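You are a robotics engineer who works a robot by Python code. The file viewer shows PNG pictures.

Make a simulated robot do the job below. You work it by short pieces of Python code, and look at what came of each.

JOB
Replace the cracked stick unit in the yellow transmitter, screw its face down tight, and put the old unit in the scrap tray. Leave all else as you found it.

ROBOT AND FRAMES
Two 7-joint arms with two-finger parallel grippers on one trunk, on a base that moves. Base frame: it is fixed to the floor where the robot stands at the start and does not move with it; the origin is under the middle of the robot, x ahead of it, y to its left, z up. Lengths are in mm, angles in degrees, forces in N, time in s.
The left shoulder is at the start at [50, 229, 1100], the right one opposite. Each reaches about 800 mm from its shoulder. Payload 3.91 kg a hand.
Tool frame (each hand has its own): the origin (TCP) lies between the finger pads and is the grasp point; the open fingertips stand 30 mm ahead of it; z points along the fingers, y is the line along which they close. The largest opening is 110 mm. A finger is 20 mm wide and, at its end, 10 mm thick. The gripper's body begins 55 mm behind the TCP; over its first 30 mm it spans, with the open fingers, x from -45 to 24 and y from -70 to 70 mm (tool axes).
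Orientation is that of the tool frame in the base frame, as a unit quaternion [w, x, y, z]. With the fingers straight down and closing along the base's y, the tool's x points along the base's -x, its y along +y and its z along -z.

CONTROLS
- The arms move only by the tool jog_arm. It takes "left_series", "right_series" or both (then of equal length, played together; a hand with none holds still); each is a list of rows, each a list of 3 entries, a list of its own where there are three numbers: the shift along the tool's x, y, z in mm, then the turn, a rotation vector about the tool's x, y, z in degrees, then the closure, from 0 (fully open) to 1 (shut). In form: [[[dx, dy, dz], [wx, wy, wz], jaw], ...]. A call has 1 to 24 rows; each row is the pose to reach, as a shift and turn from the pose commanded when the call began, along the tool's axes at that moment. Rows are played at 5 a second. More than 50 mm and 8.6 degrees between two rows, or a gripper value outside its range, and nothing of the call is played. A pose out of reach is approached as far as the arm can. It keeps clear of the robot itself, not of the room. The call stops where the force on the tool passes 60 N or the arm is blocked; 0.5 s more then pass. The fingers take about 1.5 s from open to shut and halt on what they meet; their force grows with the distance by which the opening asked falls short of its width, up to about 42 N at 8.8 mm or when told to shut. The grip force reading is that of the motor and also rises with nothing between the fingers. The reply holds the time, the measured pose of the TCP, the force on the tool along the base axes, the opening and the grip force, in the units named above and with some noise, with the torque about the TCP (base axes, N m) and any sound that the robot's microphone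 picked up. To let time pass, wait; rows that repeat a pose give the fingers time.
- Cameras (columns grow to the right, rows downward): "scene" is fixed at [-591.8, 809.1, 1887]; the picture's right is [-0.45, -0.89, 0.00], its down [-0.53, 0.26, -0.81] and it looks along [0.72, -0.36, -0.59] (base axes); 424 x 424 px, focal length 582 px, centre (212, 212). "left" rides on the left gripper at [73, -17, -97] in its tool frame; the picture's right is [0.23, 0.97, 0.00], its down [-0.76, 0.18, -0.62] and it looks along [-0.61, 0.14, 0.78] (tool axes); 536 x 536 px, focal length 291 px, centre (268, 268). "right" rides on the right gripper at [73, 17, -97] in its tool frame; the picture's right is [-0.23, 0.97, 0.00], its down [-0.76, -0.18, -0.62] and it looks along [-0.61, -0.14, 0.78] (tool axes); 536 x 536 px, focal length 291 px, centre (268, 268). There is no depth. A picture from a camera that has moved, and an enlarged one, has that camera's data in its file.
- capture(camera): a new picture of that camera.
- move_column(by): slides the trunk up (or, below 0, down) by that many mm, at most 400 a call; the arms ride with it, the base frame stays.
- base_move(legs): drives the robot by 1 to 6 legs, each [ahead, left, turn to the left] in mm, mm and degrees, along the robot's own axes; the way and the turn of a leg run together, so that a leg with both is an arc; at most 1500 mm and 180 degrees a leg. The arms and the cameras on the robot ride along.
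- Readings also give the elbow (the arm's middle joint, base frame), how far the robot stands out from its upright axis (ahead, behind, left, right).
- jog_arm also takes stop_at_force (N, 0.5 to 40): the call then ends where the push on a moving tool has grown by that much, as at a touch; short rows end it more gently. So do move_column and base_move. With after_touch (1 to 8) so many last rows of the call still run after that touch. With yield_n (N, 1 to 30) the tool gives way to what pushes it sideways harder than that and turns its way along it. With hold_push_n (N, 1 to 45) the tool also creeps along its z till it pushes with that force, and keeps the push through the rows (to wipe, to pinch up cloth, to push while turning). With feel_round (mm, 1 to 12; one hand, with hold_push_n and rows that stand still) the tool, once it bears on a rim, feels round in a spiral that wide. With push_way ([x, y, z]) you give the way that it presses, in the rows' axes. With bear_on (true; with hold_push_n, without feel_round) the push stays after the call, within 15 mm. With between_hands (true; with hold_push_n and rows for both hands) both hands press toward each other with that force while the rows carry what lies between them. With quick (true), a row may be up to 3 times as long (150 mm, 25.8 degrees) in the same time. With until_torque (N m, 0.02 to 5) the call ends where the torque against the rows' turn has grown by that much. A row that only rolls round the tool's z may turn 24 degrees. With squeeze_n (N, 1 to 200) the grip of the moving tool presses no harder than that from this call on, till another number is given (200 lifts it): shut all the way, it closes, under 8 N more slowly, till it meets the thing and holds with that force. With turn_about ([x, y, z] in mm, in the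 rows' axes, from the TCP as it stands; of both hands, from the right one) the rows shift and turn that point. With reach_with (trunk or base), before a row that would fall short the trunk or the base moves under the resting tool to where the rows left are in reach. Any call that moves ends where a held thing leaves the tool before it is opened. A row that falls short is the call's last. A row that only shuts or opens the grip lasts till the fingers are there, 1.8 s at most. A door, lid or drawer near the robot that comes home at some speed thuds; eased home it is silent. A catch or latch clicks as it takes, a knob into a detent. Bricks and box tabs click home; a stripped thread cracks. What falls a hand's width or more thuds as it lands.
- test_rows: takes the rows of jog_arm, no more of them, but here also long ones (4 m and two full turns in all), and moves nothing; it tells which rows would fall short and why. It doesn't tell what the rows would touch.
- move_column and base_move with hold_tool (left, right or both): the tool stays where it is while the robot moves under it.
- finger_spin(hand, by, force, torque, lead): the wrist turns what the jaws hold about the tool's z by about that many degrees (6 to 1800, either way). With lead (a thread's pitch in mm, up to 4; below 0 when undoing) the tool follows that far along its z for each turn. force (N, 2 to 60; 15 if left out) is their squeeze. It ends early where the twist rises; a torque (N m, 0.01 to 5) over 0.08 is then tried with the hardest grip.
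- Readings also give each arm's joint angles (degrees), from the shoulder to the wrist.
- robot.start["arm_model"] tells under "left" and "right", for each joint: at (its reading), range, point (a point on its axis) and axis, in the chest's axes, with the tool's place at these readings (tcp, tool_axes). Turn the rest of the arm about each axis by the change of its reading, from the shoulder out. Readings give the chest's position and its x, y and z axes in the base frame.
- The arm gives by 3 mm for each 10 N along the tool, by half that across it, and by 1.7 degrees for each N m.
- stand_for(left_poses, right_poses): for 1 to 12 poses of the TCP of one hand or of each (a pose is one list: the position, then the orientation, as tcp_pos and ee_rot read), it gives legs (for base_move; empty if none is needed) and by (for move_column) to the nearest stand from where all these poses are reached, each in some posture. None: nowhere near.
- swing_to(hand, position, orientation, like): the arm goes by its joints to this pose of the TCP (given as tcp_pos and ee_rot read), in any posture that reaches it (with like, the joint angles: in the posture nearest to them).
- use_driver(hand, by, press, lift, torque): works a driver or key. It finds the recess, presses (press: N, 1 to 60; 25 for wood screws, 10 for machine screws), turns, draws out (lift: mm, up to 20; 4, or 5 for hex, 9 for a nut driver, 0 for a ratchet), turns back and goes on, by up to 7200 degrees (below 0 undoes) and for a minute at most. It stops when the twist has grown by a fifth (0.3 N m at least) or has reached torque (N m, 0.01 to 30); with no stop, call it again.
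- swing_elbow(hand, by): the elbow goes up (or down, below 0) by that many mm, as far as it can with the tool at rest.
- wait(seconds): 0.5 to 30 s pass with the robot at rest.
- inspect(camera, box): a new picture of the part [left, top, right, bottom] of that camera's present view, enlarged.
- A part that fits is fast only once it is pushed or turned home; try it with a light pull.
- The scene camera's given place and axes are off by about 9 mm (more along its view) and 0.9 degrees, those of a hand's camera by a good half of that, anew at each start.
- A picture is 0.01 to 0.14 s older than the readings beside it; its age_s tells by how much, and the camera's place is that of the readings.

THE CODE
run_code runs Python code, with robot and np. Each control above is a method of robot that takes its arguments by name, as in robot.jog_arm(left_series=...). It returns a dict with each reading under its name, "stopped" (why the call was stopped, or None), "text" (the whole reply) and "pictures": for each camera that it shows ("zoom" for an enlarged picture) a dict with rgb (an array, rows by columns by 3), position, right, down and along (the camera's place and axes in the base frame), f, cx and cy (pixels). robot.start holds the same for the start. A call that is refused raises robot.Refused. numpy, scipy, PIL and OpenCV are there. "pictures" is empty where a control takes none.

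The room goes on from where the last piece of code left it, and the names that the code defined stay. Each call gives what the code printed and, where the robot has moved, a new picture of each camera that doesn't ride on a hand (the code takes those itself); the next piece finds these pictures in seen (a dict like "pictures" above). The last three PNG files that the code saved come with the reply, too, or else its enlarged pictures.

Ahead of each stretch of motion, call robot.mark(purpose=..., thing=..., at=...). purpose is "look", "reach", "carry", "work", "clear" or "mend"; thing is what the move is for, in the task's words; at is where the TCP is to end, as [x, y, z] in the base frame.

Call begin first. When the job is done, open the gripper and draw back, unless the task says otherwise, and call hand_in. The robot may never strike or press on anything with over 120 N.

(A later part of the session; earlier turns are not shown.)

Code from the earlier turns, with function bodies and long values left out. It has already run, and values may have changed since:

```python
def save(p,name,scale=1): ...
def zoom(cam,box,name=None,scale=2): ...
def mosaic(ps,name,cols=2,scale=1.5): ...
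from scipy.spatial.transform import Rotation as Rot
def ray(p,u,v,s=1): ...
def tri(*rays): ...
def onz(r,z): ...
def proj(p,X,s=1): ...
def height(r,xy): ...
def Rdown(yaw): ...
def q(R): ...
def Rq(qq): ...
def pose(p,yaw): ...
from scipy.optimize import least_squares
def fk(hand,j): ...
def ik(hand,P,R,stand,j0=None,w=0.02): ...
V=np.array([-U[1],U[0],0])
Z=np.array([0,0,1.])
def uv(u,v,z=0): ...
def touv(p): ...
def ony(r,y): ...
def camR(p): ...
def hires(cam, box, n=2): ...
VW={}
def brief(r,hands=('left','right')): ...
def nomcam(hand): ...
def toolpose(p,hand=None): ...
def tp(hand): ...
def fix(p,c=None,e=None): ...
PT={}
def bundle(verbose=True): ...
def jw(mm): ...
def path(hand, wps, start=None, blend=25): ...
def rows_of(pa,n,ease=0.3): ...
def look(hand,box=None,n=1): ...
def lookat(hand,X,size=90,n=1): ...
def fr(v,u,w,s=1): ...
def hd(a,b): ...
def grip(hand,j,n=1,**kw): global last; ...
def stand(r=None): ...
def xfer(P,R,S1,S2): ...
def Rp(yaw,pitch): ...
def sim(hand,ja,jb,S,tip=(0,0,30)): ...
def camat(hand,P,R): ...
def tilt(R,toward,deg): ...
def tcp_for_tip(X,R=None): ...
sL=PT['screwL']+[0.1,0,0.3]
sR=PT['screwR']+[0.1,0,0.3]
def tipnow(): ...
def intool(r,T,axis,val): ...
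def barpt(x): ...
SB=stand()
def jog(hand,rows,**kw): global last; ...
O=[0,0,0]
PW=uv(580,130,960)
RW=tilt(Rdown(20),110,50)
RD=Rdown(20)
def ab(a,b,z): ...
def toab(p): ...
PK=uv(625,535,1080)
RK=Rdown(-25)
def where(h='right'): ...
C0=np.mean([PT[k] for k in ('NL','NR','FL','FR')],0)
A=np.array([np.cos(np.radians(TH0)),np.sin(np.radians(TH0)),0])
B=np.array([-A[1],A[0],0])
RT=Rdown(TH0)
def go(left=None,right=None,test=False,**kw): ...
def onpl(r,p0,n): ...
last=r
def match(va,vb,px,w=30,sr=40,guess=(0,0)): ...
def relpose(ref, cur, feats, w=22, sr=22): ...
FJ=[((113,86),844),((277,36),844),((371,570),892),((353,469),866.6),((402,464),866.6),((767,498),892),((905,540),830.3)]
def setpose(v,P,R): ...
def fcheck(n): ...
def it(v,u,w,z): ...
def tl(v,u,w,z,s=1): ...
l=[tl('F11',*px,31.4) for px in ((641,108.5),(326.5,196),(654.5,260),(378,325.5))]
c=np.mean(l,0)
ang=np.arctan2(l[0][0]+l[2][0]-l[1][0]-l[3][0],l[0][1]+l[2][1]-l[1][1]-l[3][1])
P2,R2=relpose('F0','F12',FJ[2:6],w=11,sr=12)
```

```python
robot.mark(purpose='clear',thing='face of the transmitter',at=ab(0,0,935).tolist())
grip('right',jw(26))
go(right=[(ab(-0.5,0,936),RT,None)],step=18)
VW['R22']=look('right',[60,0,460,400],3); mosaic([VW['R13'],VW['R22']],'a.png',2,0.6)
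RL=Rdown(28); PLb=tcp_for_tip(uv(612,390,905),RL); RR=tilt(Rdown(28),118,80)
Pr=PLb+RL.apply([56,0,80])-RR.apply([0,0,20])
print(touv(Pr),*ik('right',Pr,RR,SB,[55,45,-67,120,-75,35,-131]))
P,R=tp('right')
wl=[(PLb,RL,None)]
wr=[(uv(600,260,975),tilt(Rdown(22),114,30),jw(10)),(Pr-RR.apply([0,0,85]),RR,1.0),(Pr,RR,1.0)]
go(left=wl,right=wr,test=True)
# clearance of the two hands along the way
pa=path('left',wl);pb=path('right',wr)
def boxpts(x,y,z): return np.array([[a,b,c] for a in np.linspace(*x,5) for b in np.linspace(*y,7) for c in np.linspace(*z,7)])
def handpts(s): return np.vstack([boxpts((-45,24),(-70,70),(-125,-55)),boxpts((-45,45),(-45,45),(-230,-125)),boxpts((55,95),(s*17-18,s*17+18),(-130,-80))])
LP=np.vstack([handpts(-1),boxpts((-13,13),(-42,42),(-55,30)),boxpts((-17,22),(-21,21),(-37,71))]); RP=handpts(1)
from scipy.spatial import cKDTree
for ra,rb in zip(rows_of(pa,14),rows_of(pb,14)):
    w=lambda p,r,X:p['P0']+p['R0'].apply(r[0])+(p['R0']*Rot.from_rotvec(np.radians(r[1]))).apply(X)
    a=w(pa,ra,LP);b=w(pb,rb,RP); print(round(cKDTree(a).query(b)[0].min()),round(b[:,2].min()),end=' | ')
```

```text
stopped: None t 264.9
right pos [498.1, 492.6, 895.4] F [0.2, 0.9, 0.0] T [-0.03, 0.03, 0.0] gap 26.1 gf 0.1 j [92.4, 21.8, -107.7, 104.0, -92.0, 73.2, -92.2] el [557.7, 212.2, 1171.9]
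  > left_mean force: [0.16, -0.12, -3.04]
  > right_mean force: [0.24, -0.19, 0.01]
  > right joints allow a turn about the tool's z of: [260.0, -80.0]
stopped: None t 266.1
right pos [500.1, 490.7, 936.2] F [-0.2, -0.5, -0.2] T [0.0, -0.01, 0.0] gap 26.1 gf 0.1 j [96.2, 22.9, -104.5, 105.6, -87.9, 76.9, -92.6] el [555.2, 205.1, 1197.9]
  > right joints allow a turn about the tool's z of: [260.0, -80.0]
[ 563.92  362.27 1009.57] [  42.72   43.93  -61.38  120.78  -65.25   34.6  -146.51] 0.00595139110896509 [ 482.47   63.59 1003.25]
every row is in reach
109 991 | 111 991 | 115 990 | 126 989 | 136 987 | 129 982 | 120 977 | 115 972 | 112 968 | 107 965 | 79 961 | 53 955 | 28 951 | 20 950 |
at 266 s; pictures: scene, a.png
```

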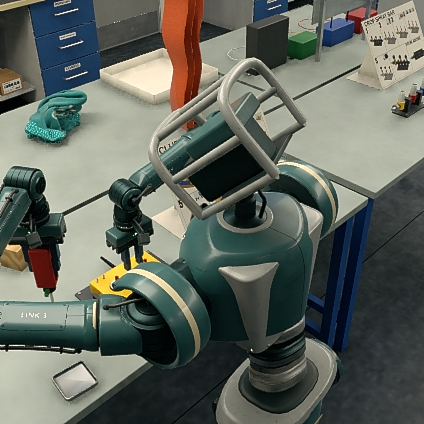

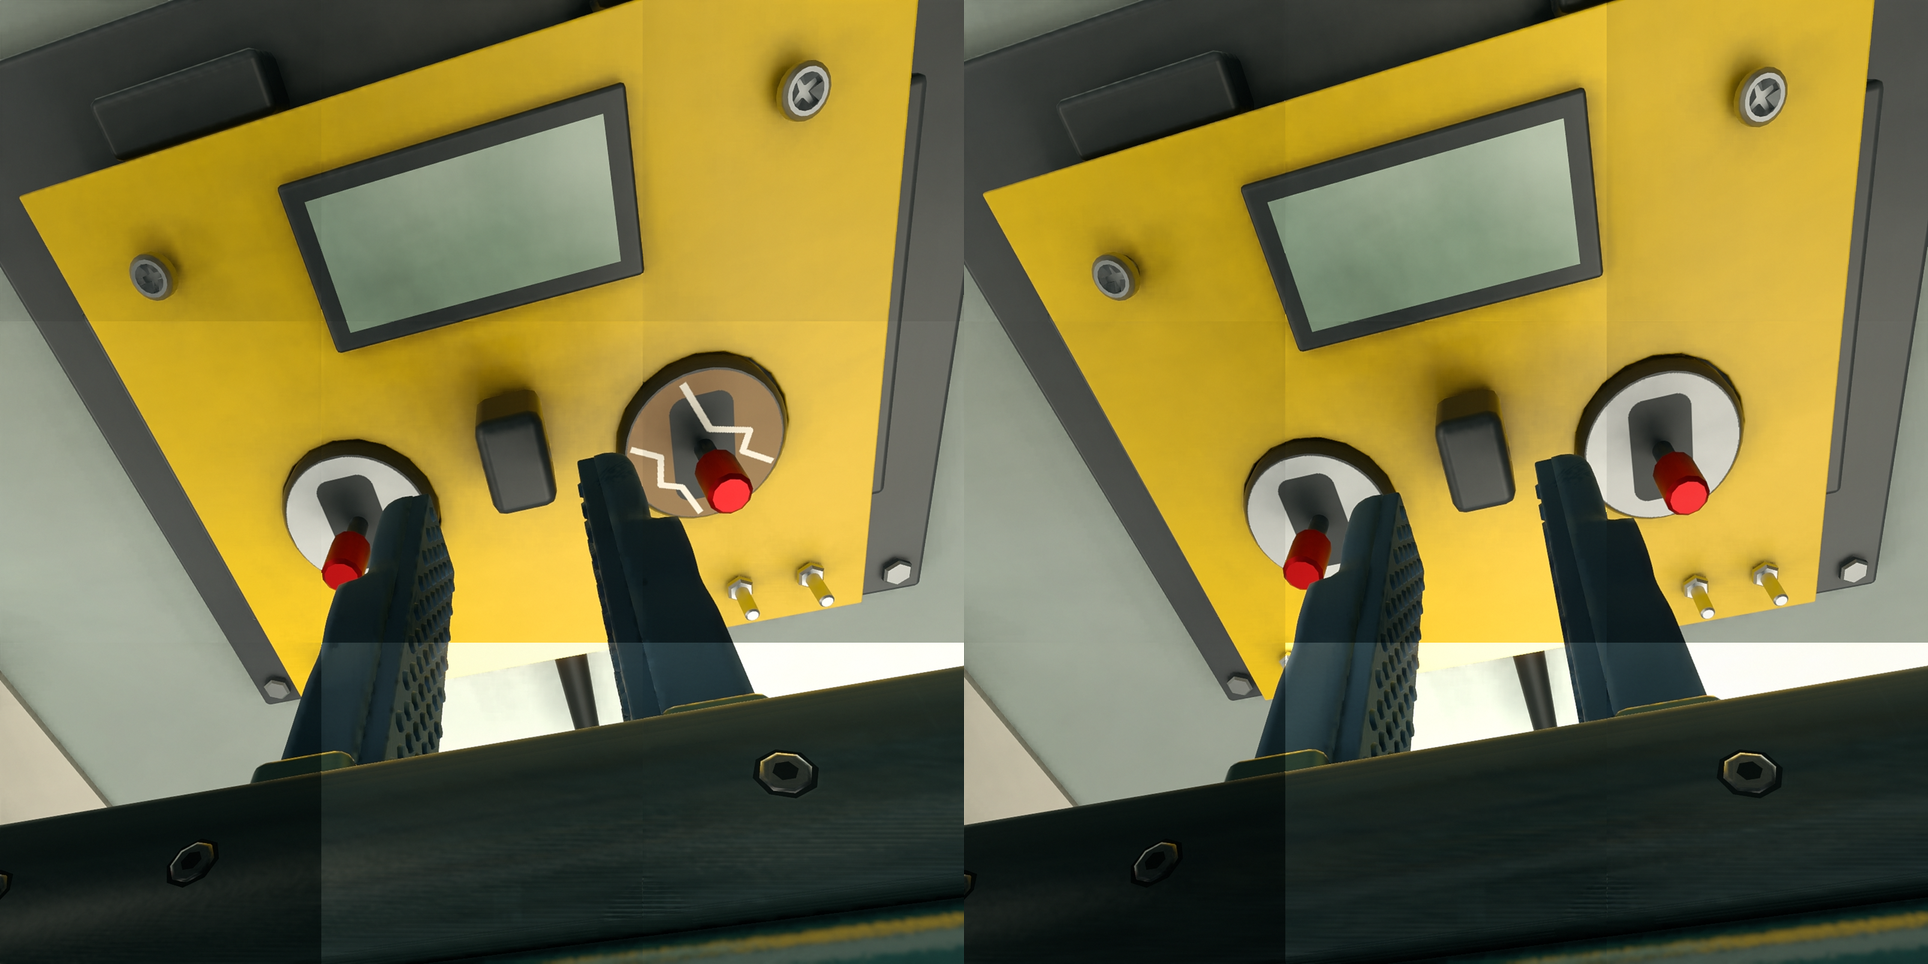

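```python
robot.mark(purpose='reach',thing="green end of the driver's direction bar",at=Pr.tolist())
go(left=wl,right=wr)
TL=tp('left');TR=tp('right'); print(TL[1].inv().apply(TR[0]+TR[1].apply([-10,0,20])-TL[0]))
mosaic([look('right'),look('left',[200,70,340,210])],'a.png')
```

```text
stopped: None t 270.5
left pos [455.7, 569.1, 1086.0] F [-0.2, -0.4, -3.6] T [0.01, 0.0, 0.01] gap 41.7 gf 41.7 j [99.9, 22.9, -81.3, 103.6, 101.9, -100.0, 86.5] el [287.9, 808.2, 1221.1]
right pos [416.6, 525.0, 1010.4] F [0.2, 0.4, 0.6] T [0.03, 0.0, 0.0] gap 0.0 gf 32.4 j [53.5, 47.2, -73.2, 121.0, -54.1, 27.7, -153.8] el [504.4, 58.9, 1037.8]
  > left joints allow a turn about the tool's z of: [260.0, -90.0]
  > right joints allow a turn about the tool's z of: [360.0, -30.0]
[45.48  1.09 78.23]
at 270 s; pictures: scene, a.png
```

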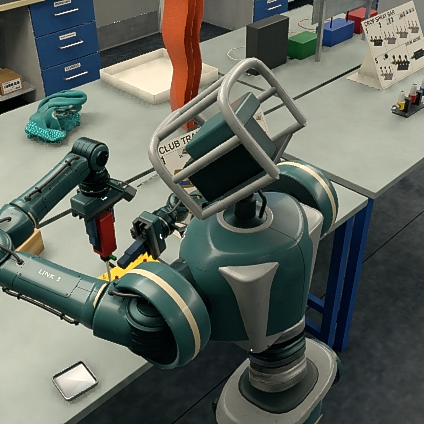

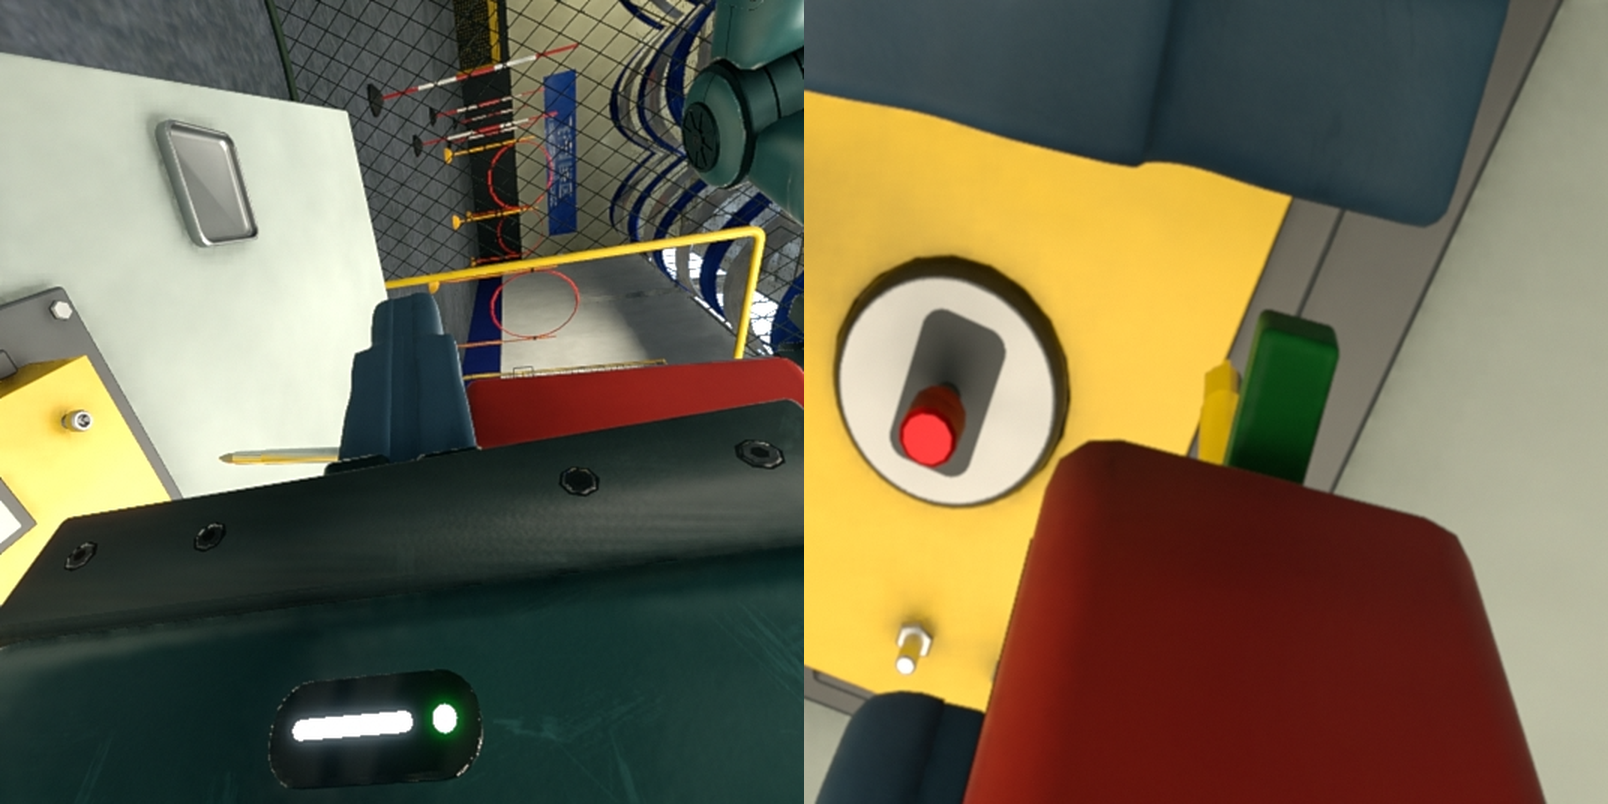

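```python
robot.mark(purpose='work',thing="driver's direction bar",at=(TR[0]+TR[1].apply([-21.5,0,0])).tolist())
jog('right',[([-x,-1.5,0],O,1.0) for x in (4,8,11,13.5,16,18,20,21.5)],stop_at_force=8)
TL=tp('left');TR=tp('right'); print(TL[1].inv().apply(TR[0]+TR[1].apply([-10,0,20])-TL[0]),last['left_force'])
mosaic([VW['L4'],look('left',[230,100,330,200])],'a.png')
```

```text
stopped: None t 272.4
right pos [435.4, 535.8, 1009.6] F [-1.6, -0.5, 0.1] T [0.0, 0.0, 0.0] gap 0.0 gf 32.4 j [53.2, 44.8, -71.2, 116.1, -52.2, 31.1, -155.8] el [503.3, 72.8, 1035.9]
  > right joints allow a turn about the tool's z of: [360.0, -30.0]
  > heard: click
[23.25  1.26 79.91] [0.0, 1.5, -2.8]
at 272 s; pictures: scene, a.png
```

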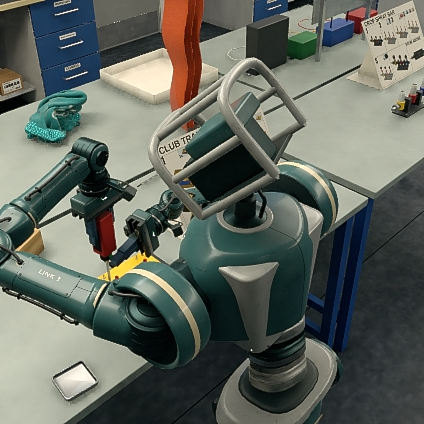

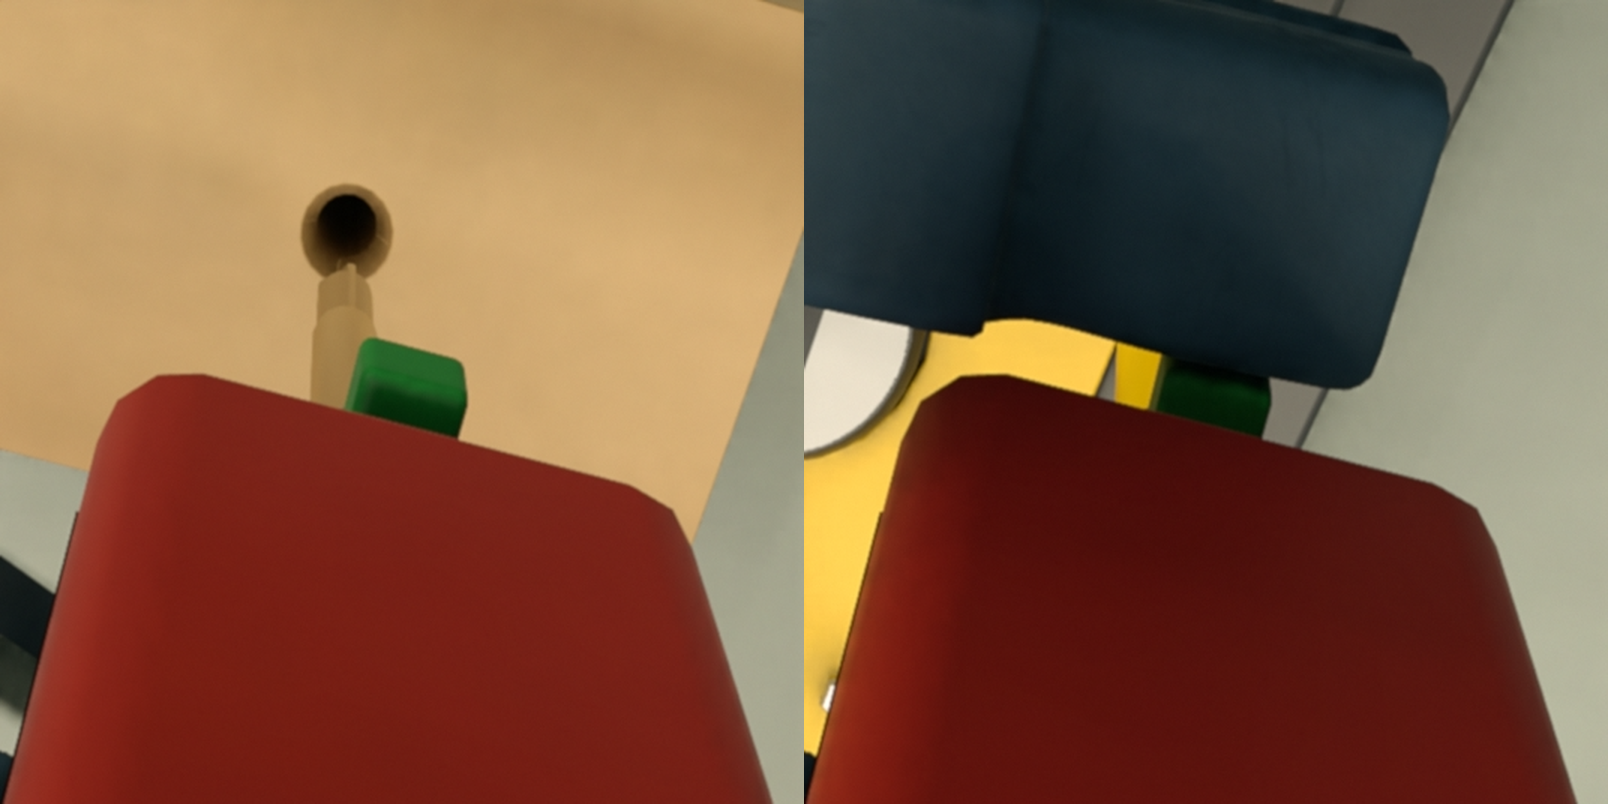

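```python
sL2=PT['screwL']+A*0.3-B*0.3+[0,0,5.2]; sR2=PT['screwR']-A*0.2-B*0.3+[0,0,5.2]
robot.mark(purpose='reach',thing='left screw of the face',at=tcp_for_tip(sL2+[0,0,6]).tolist())
wr=[(TR[0]+TR[1].apply([16,0,-8]),None,None),(TR[0]+TR[1].apply([20,0,-55]),None,None),(PW,RW,jw(60))]
wl=[(tcp_for_tip(sL2+[0,0,20]),RD,None),(tcp_for_tip(sL2+[0,0,6]),RD,None)]
go(left=wl,right=wr,blend=10)
print(tipnow()-sL2)
VW['R23']=lookat('right',sL+[0,0,10],60); VW['L23']=lookat('left',sL,60)
mosaic([VW['R23'],VW['L23']],'c.png')
```

```text
stopped: None t 275.1
left pos [429.5, 540.9, 1055.0] F [0.3, 0.0, -2.8] T [0.02, -0.02, -0.01] gap 41.7 gf 42.2 j [96.7, 21.6, -82.4, 111.0, 99.5, -97.0, 86.8] el [292.0, 805.6, 1205.7]
right pos [506.8, 308.6, 960.0] F [-0.5, -0.2, 0.8] T [0.0, -0.05, 0.01] gap 60.9 gf 0.1 j [49.8, 84.6, -65.7, 124.3, -55.7, 49.8, -157.7] el [407.1, -82.7, 1142.8]
  > left joints allow a turn about the tool's z of: [260.0, -90.0]
  > right joints allow a turn about the tool's z of: [330.0, -10.0]
[ 0.56 -1.8   5.48]
at 275 s; pictures: scene, c.png
```

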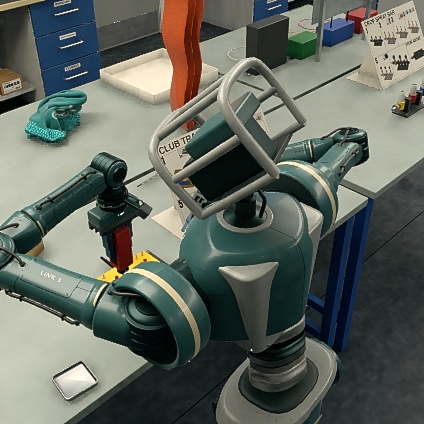

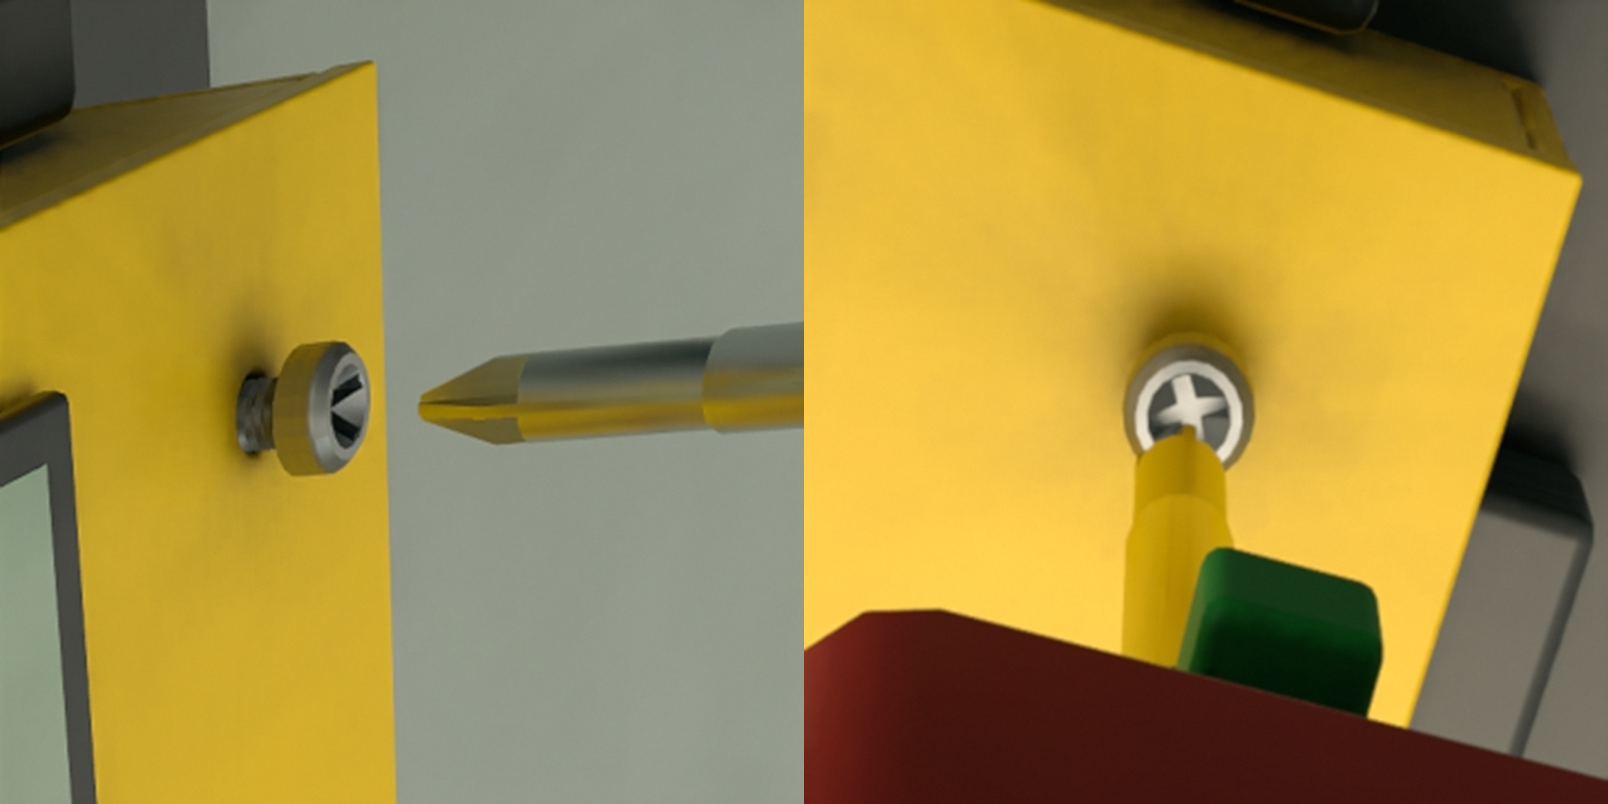

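```python
robot.mark(purpose='work',thing='left screw of the face',at=tcp_for_tip(sL+[0,0,-3]).tolist())
r=robot.use_driver(hand='left',by=3600,press=12,lift=4); last=r; brief(r,['left'])
print(tipnow()-sL)
VW['R24']=lookat('right',sL+[0,0,10],60)
mosaic([VW['R24'],lookat('left',sL,60)],'c.png')
```

```text
stopped: the twist has grown t 298.9
left pos [424.3, 541.2, 1042.1] F [-0.1, 0.1, -7.0] T [0.0, -0.02, 0.07] gap 41.7 gf 41.8 j [95.2, 22.6, -83.1, 113.5, 96.8, -95.7, 89.5] el [292.0, 809.9, 1198.1]
  > heard: click
  > turned: 0.0
  > stopped: the twist has grown
[ 0.22 -0.86 -3.41]
at 299 s; pictures: scene, c.png
```

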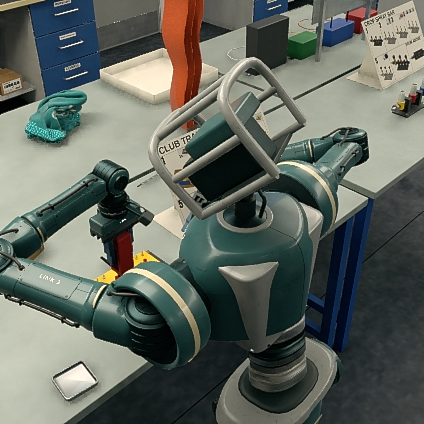

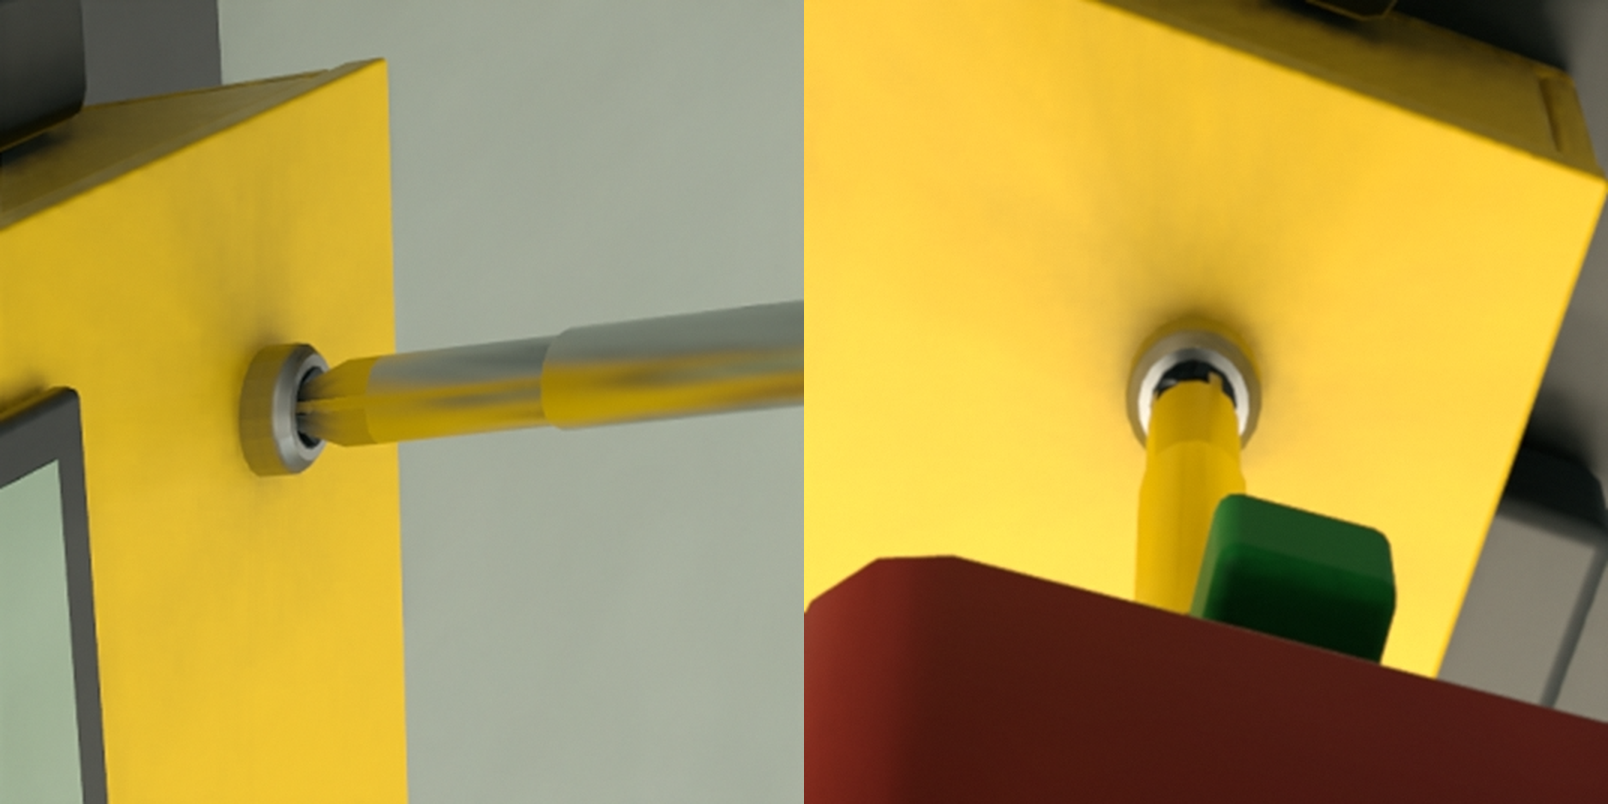

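```python
P,R=tp('left')
robot.mark(purpose='reach',thing='right screw of the face',at=tcp_for_tip(sR2+[0,0,6]).tolist())
wl=[(P+R.apply([0,0,-27]),R,None),(tcp_for_tip(sR2+V*6+[0,0,22]),RD,None),(tcp_for_tip(sR2+[0,0,7]),RD,None)]
go(left=wl,step=24,blend=8)
print(tipnow()-sR2)
VW['R25']=lookat('right',sR+[0,0,8],70); VW['L25']=lookat('left',sR,60)
mosaic([VW['R25'],VW['L25'],lookat('right',sL,60),lookat('left',sL,60)],'c.png')
```

```text
stopped: None t 301.4
left pos [469.6, 412.0, 1057.1] F [-0.2, 0.3, -3.2] T [-0.01, -0.03, -0.02] gap 41.7 gf 41.7 j [97.6, -3.3, -82.9, 91.1, 97.6, -96.5, 91.7] el [356.7, 687.6, 1210.0]
  > left joints allow a turn about the tool's z of: [260.0, -80.0]
  > heard: click
[0.05 0.05 7.93]
at 301 s; pictures: scene, c.png
```

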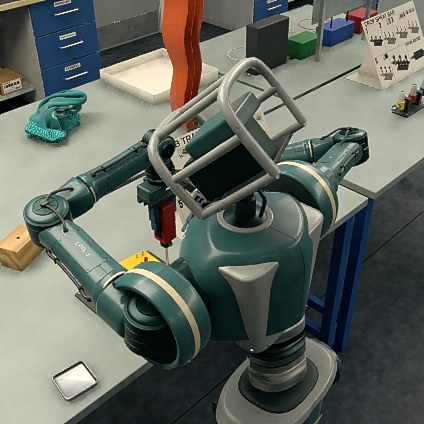

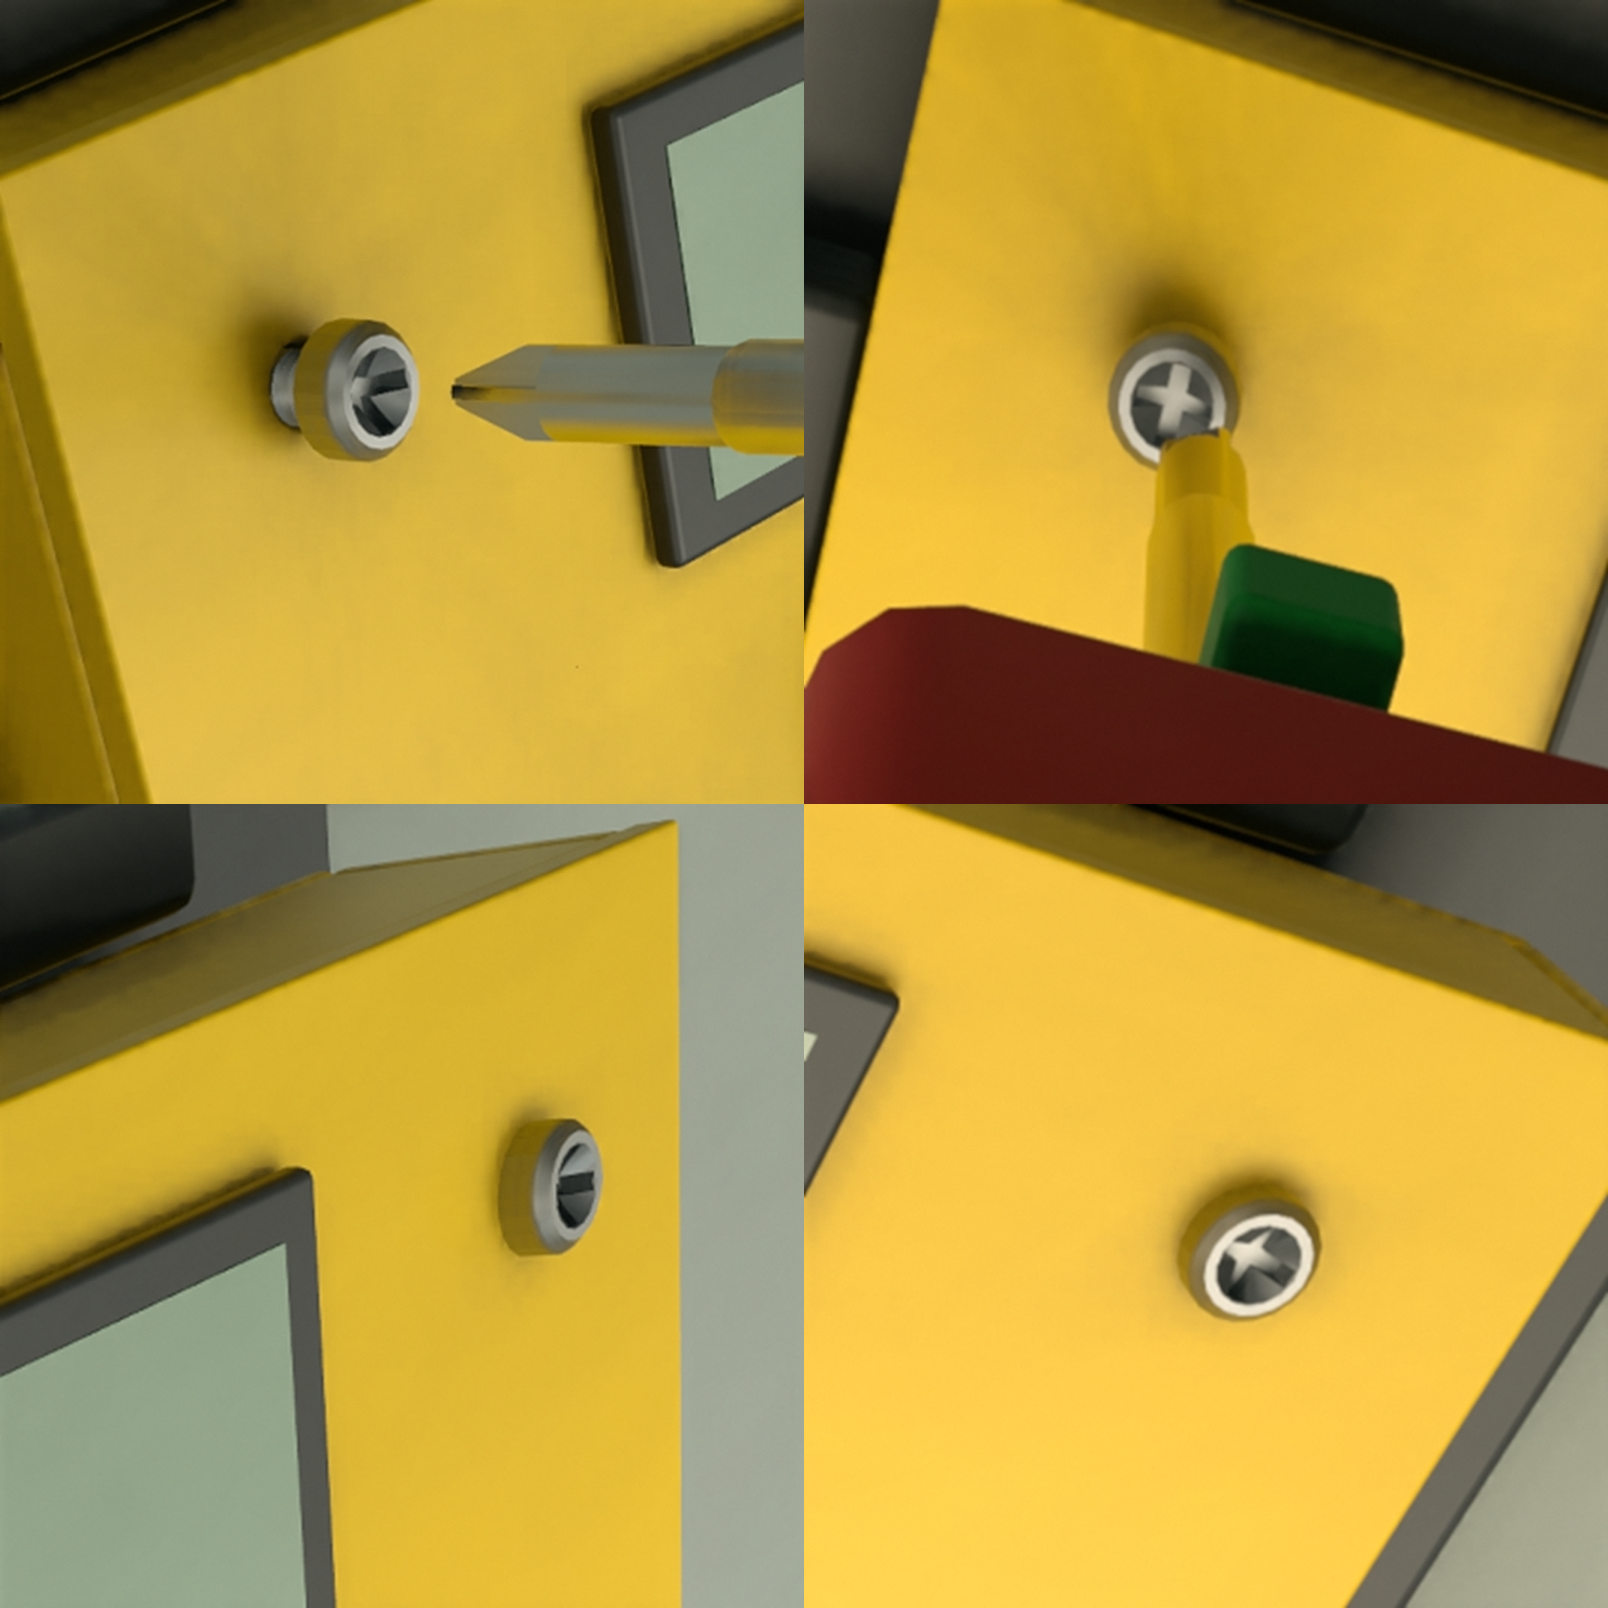

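```python
VW['R26']=look('right',[130,30,390,290],2); VW['L26']=look('left',[200,80,460,340],2)
mosaic([VW['R11'],VW['R26']],'a.png',2,0.85); save(VW['L26'],'b.png')
s,e=tri(fr('R25',384,389,1.5),fr('L25',1172-804,405,1.5)); print('right screw',toab(s),e)
save(zoom('scene',[70,220,170,320]),'c.png',2)
```

```text
right screw [-57.01 -71.   873.76] [0.04, 0.04]
at 301 s; pictures: a.png, b.png, c.png
```

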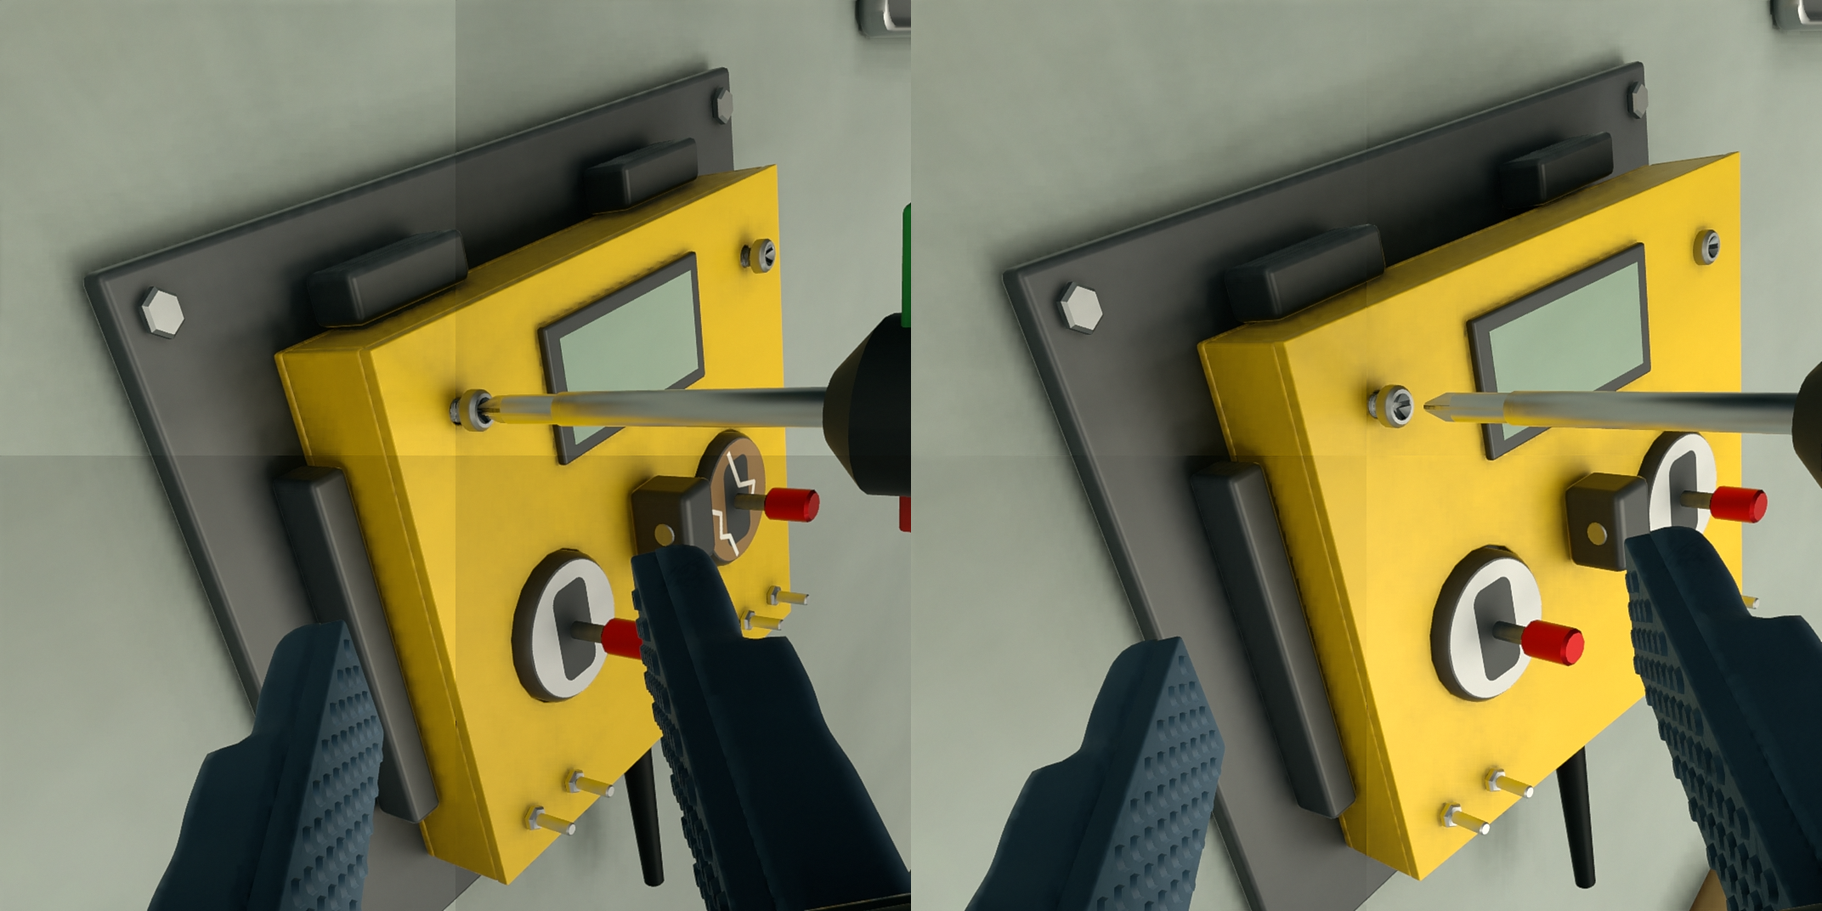

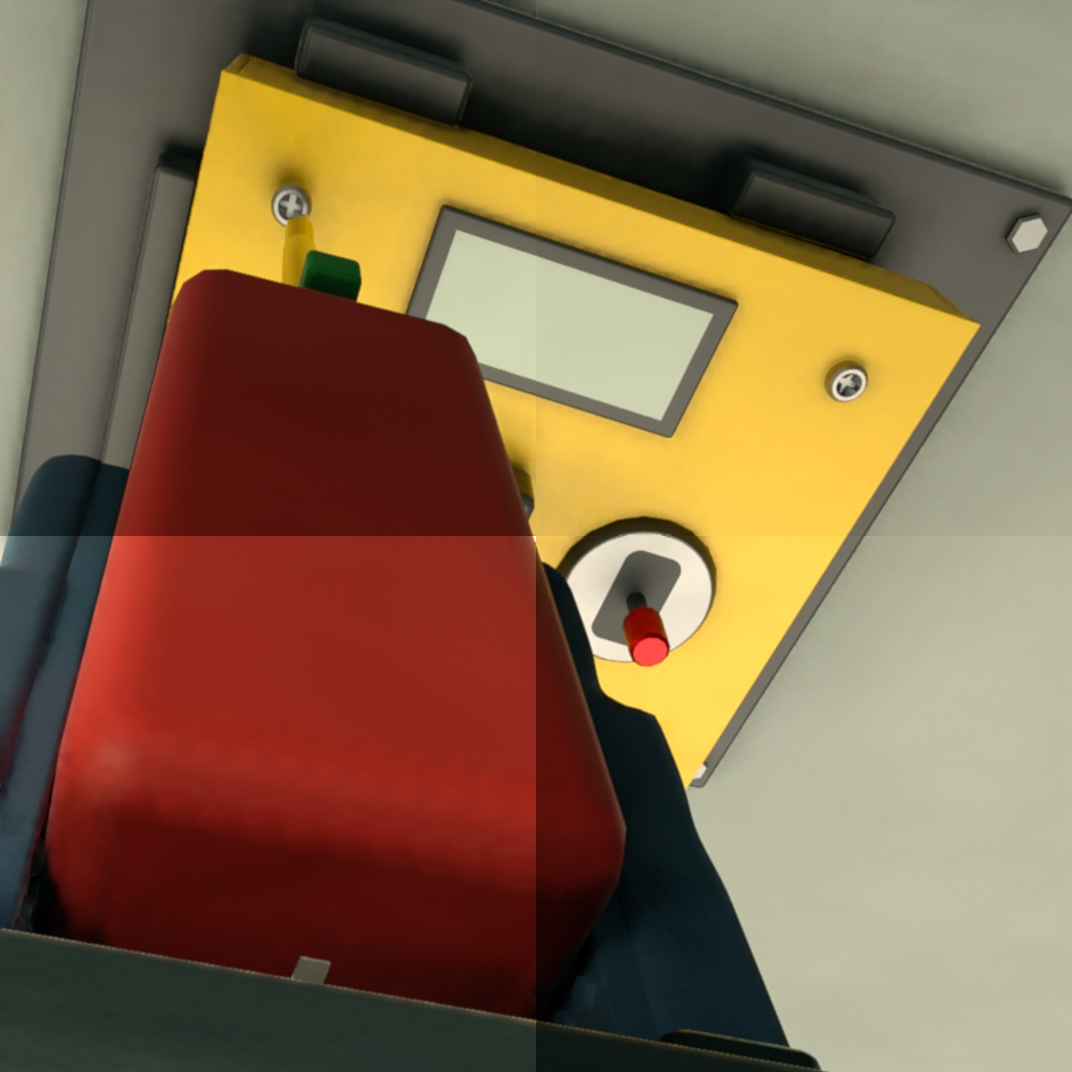

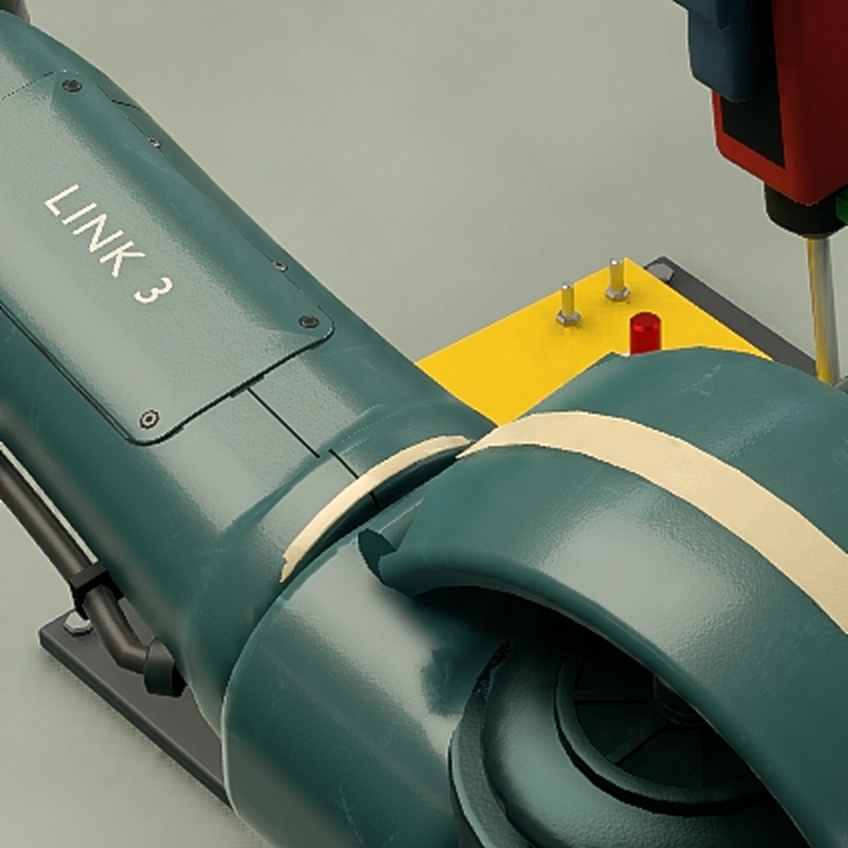

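```python
oR={k:((a-911)/0.85,b/0.85) for k,(a,b) in dict(NL=(1740,152),NR=(1287,341),FR=(1421,880),lNL=(1636,260),lNR=(1489,331),lFL=(1642,365),lFR=(1502,438),screwL=(1711,246),knobL=(1761,505),t3=(1528,790),t4=(1484,828)).items()}
oL=dict(NL=(980,325),NR=(221,71),lNL=(714,314),lNR=(456,229),lFL=(661,420),screwL=(849,385),knobL=(651,651))
def rig(d,X): return Rot.from_rotvec(np.radians(d[3]*A+d[4]*B+d[5]*Z)).apply(X-C0)+C0+d[0]*A+d[1]*B+d[2]*Z
def fitbody(vo):
    f=lambda d:np.concatenate([proj(fix(VW[v]),rig(d,PT[k]))-px for v,o in vo for k,px in o.items()])
    s=least_squares(f,np.zeros(6)); print(s.x,np.sqrt((s.fun**2).mean())); return s.x
d1=fitbody([('R26',oR)]);d2=fitbody([('L26',oL)]);d=fitbody([('R26',oR),('L26',oL)])
for a,b in ((-75,90),(75,90),(-75,-90),(75,-90)): print(a,b,toab(rig(d,ab(a,b,828.2))))
print('bolts R',toab(onz(fr('R26',(1083-911)/.85,307/.85),830.3))-toab(PT['boltNR']),'L',toab(onz(fr('L26',1029,235),830.3))-toab(PT['boltNL']))
print('left block inner edge',toab(onz(fr('L6',618,293),844)),'near block',toab(onz(fr('L6',484,180),844)),toab(onz(fr('L6',310,276),844)))
for a,b in ((fr('L26',893,216),fr('R26',(1610-911)/.85,133/.85)),(fr('L26',470,80),fr('R26',(1378-911)/.85,230/.85))): X,e=tri(a,b); print('block top',toab(X),e)
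print('left block outer',toab(tri(fr('L6',661,262),fr('L14',770,328))[0]))
```

```text
[-0.95  0.2   8.19  5.16  0.03 -0.37] 1.5745329229027243
[-1.57 -2.84 10.16  4.89 -0.55 -0.17] 0.8411162597247408
[-1.82 -2.42  9.43  4.5   0.62 -0.24] 2.392177541507232
-75 90 [-76.75  90.11 845.62]
75 90 [ 73.24  89.55 843.97]
-75 -90 [-77.56 -89.34 831.5 ]
75 -90 [ 72.43 -89.89 829.85]
bolts R [-0.81  1.78 -0.54] L [-1.12  0.26 -0.4 ]
left block inner edge [-48.37  90.98 844.  ] near block [-77.41  74.73 844.  ] [-76.65  36.32 844.  ]
block top [-87.28  70.49 846.22] [0.19, 0.19]
block top [-86.8  -37.52 846.27] [0.4, 0.4]
left block outer [-50.76 100.47 849.75]
at 301 s; pictures: none, as the robot has not moved
```

```python
P,R=tp('left')
dT=np.array([-1.5,-1.5,9,4.9,0.1,-0.3])
RTt=Rot.from_rotvec(np.radians(dT[3]*A+dT[4]*B+dT[5]*Z))*RT
robot.mark(purpose='mend',thing='transmitter tilted in its jig',at=rig(dT,ab(-0.5,0,894.5)).tolist())
wl=[(P+V*10+[0,0,28],None,None),(P+V*150+[0,0,42],Rdown(0),None),(PK+[0,0,10],RK,None)]
wr=[(uv(600,190,985),tilt(RT,110,25),jw(34)),(rig(dT,ab(-0.5,0,938)),RTt,jw(27))]
go(left=wl,right=wr,blend=14)
VW['R27']=look('right',[60,0,460,400],3); save(VW['R27'],'a.png')
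VW['L27']=look('left',[0,90,210,300],2); save(VW['L27'],'b.png')
VW['L27z']=lookat('left',ab(-50,92,845),60); save(VW['L27z'],'c.png',2)
```

```text
stopped: None t 304.4
left pos [417.2, 710.0, 1090.0] F [0.4, 0.8, -4.0] T [-0.03, 0.0, 0.0] gap 41.7 gf 41.4 j [99.4, 46.7, -80.7, 109.2, 101.5, -103.2, 15.7] el [182.1, 885.6, 1208.5]
right pos [500.8, 482.1, 945.1] F [0.7, 0.1, 0.4] T [-0.02, 0.04, 0.0] gap 26.6 gf 0.0 j [75.4, 28.3, -79.5, 108.9, -100.4, 92.5, -95.7] el [554.4, 169.9, 1097.5]
  > left joints allow a turn about the tool's z of: [190.0, -160.0]
  > right joints allow a turn about the tool's z of: [270.0, -70.0]
at 304 s; pictures: scene, a.png, b.png, c.png
```

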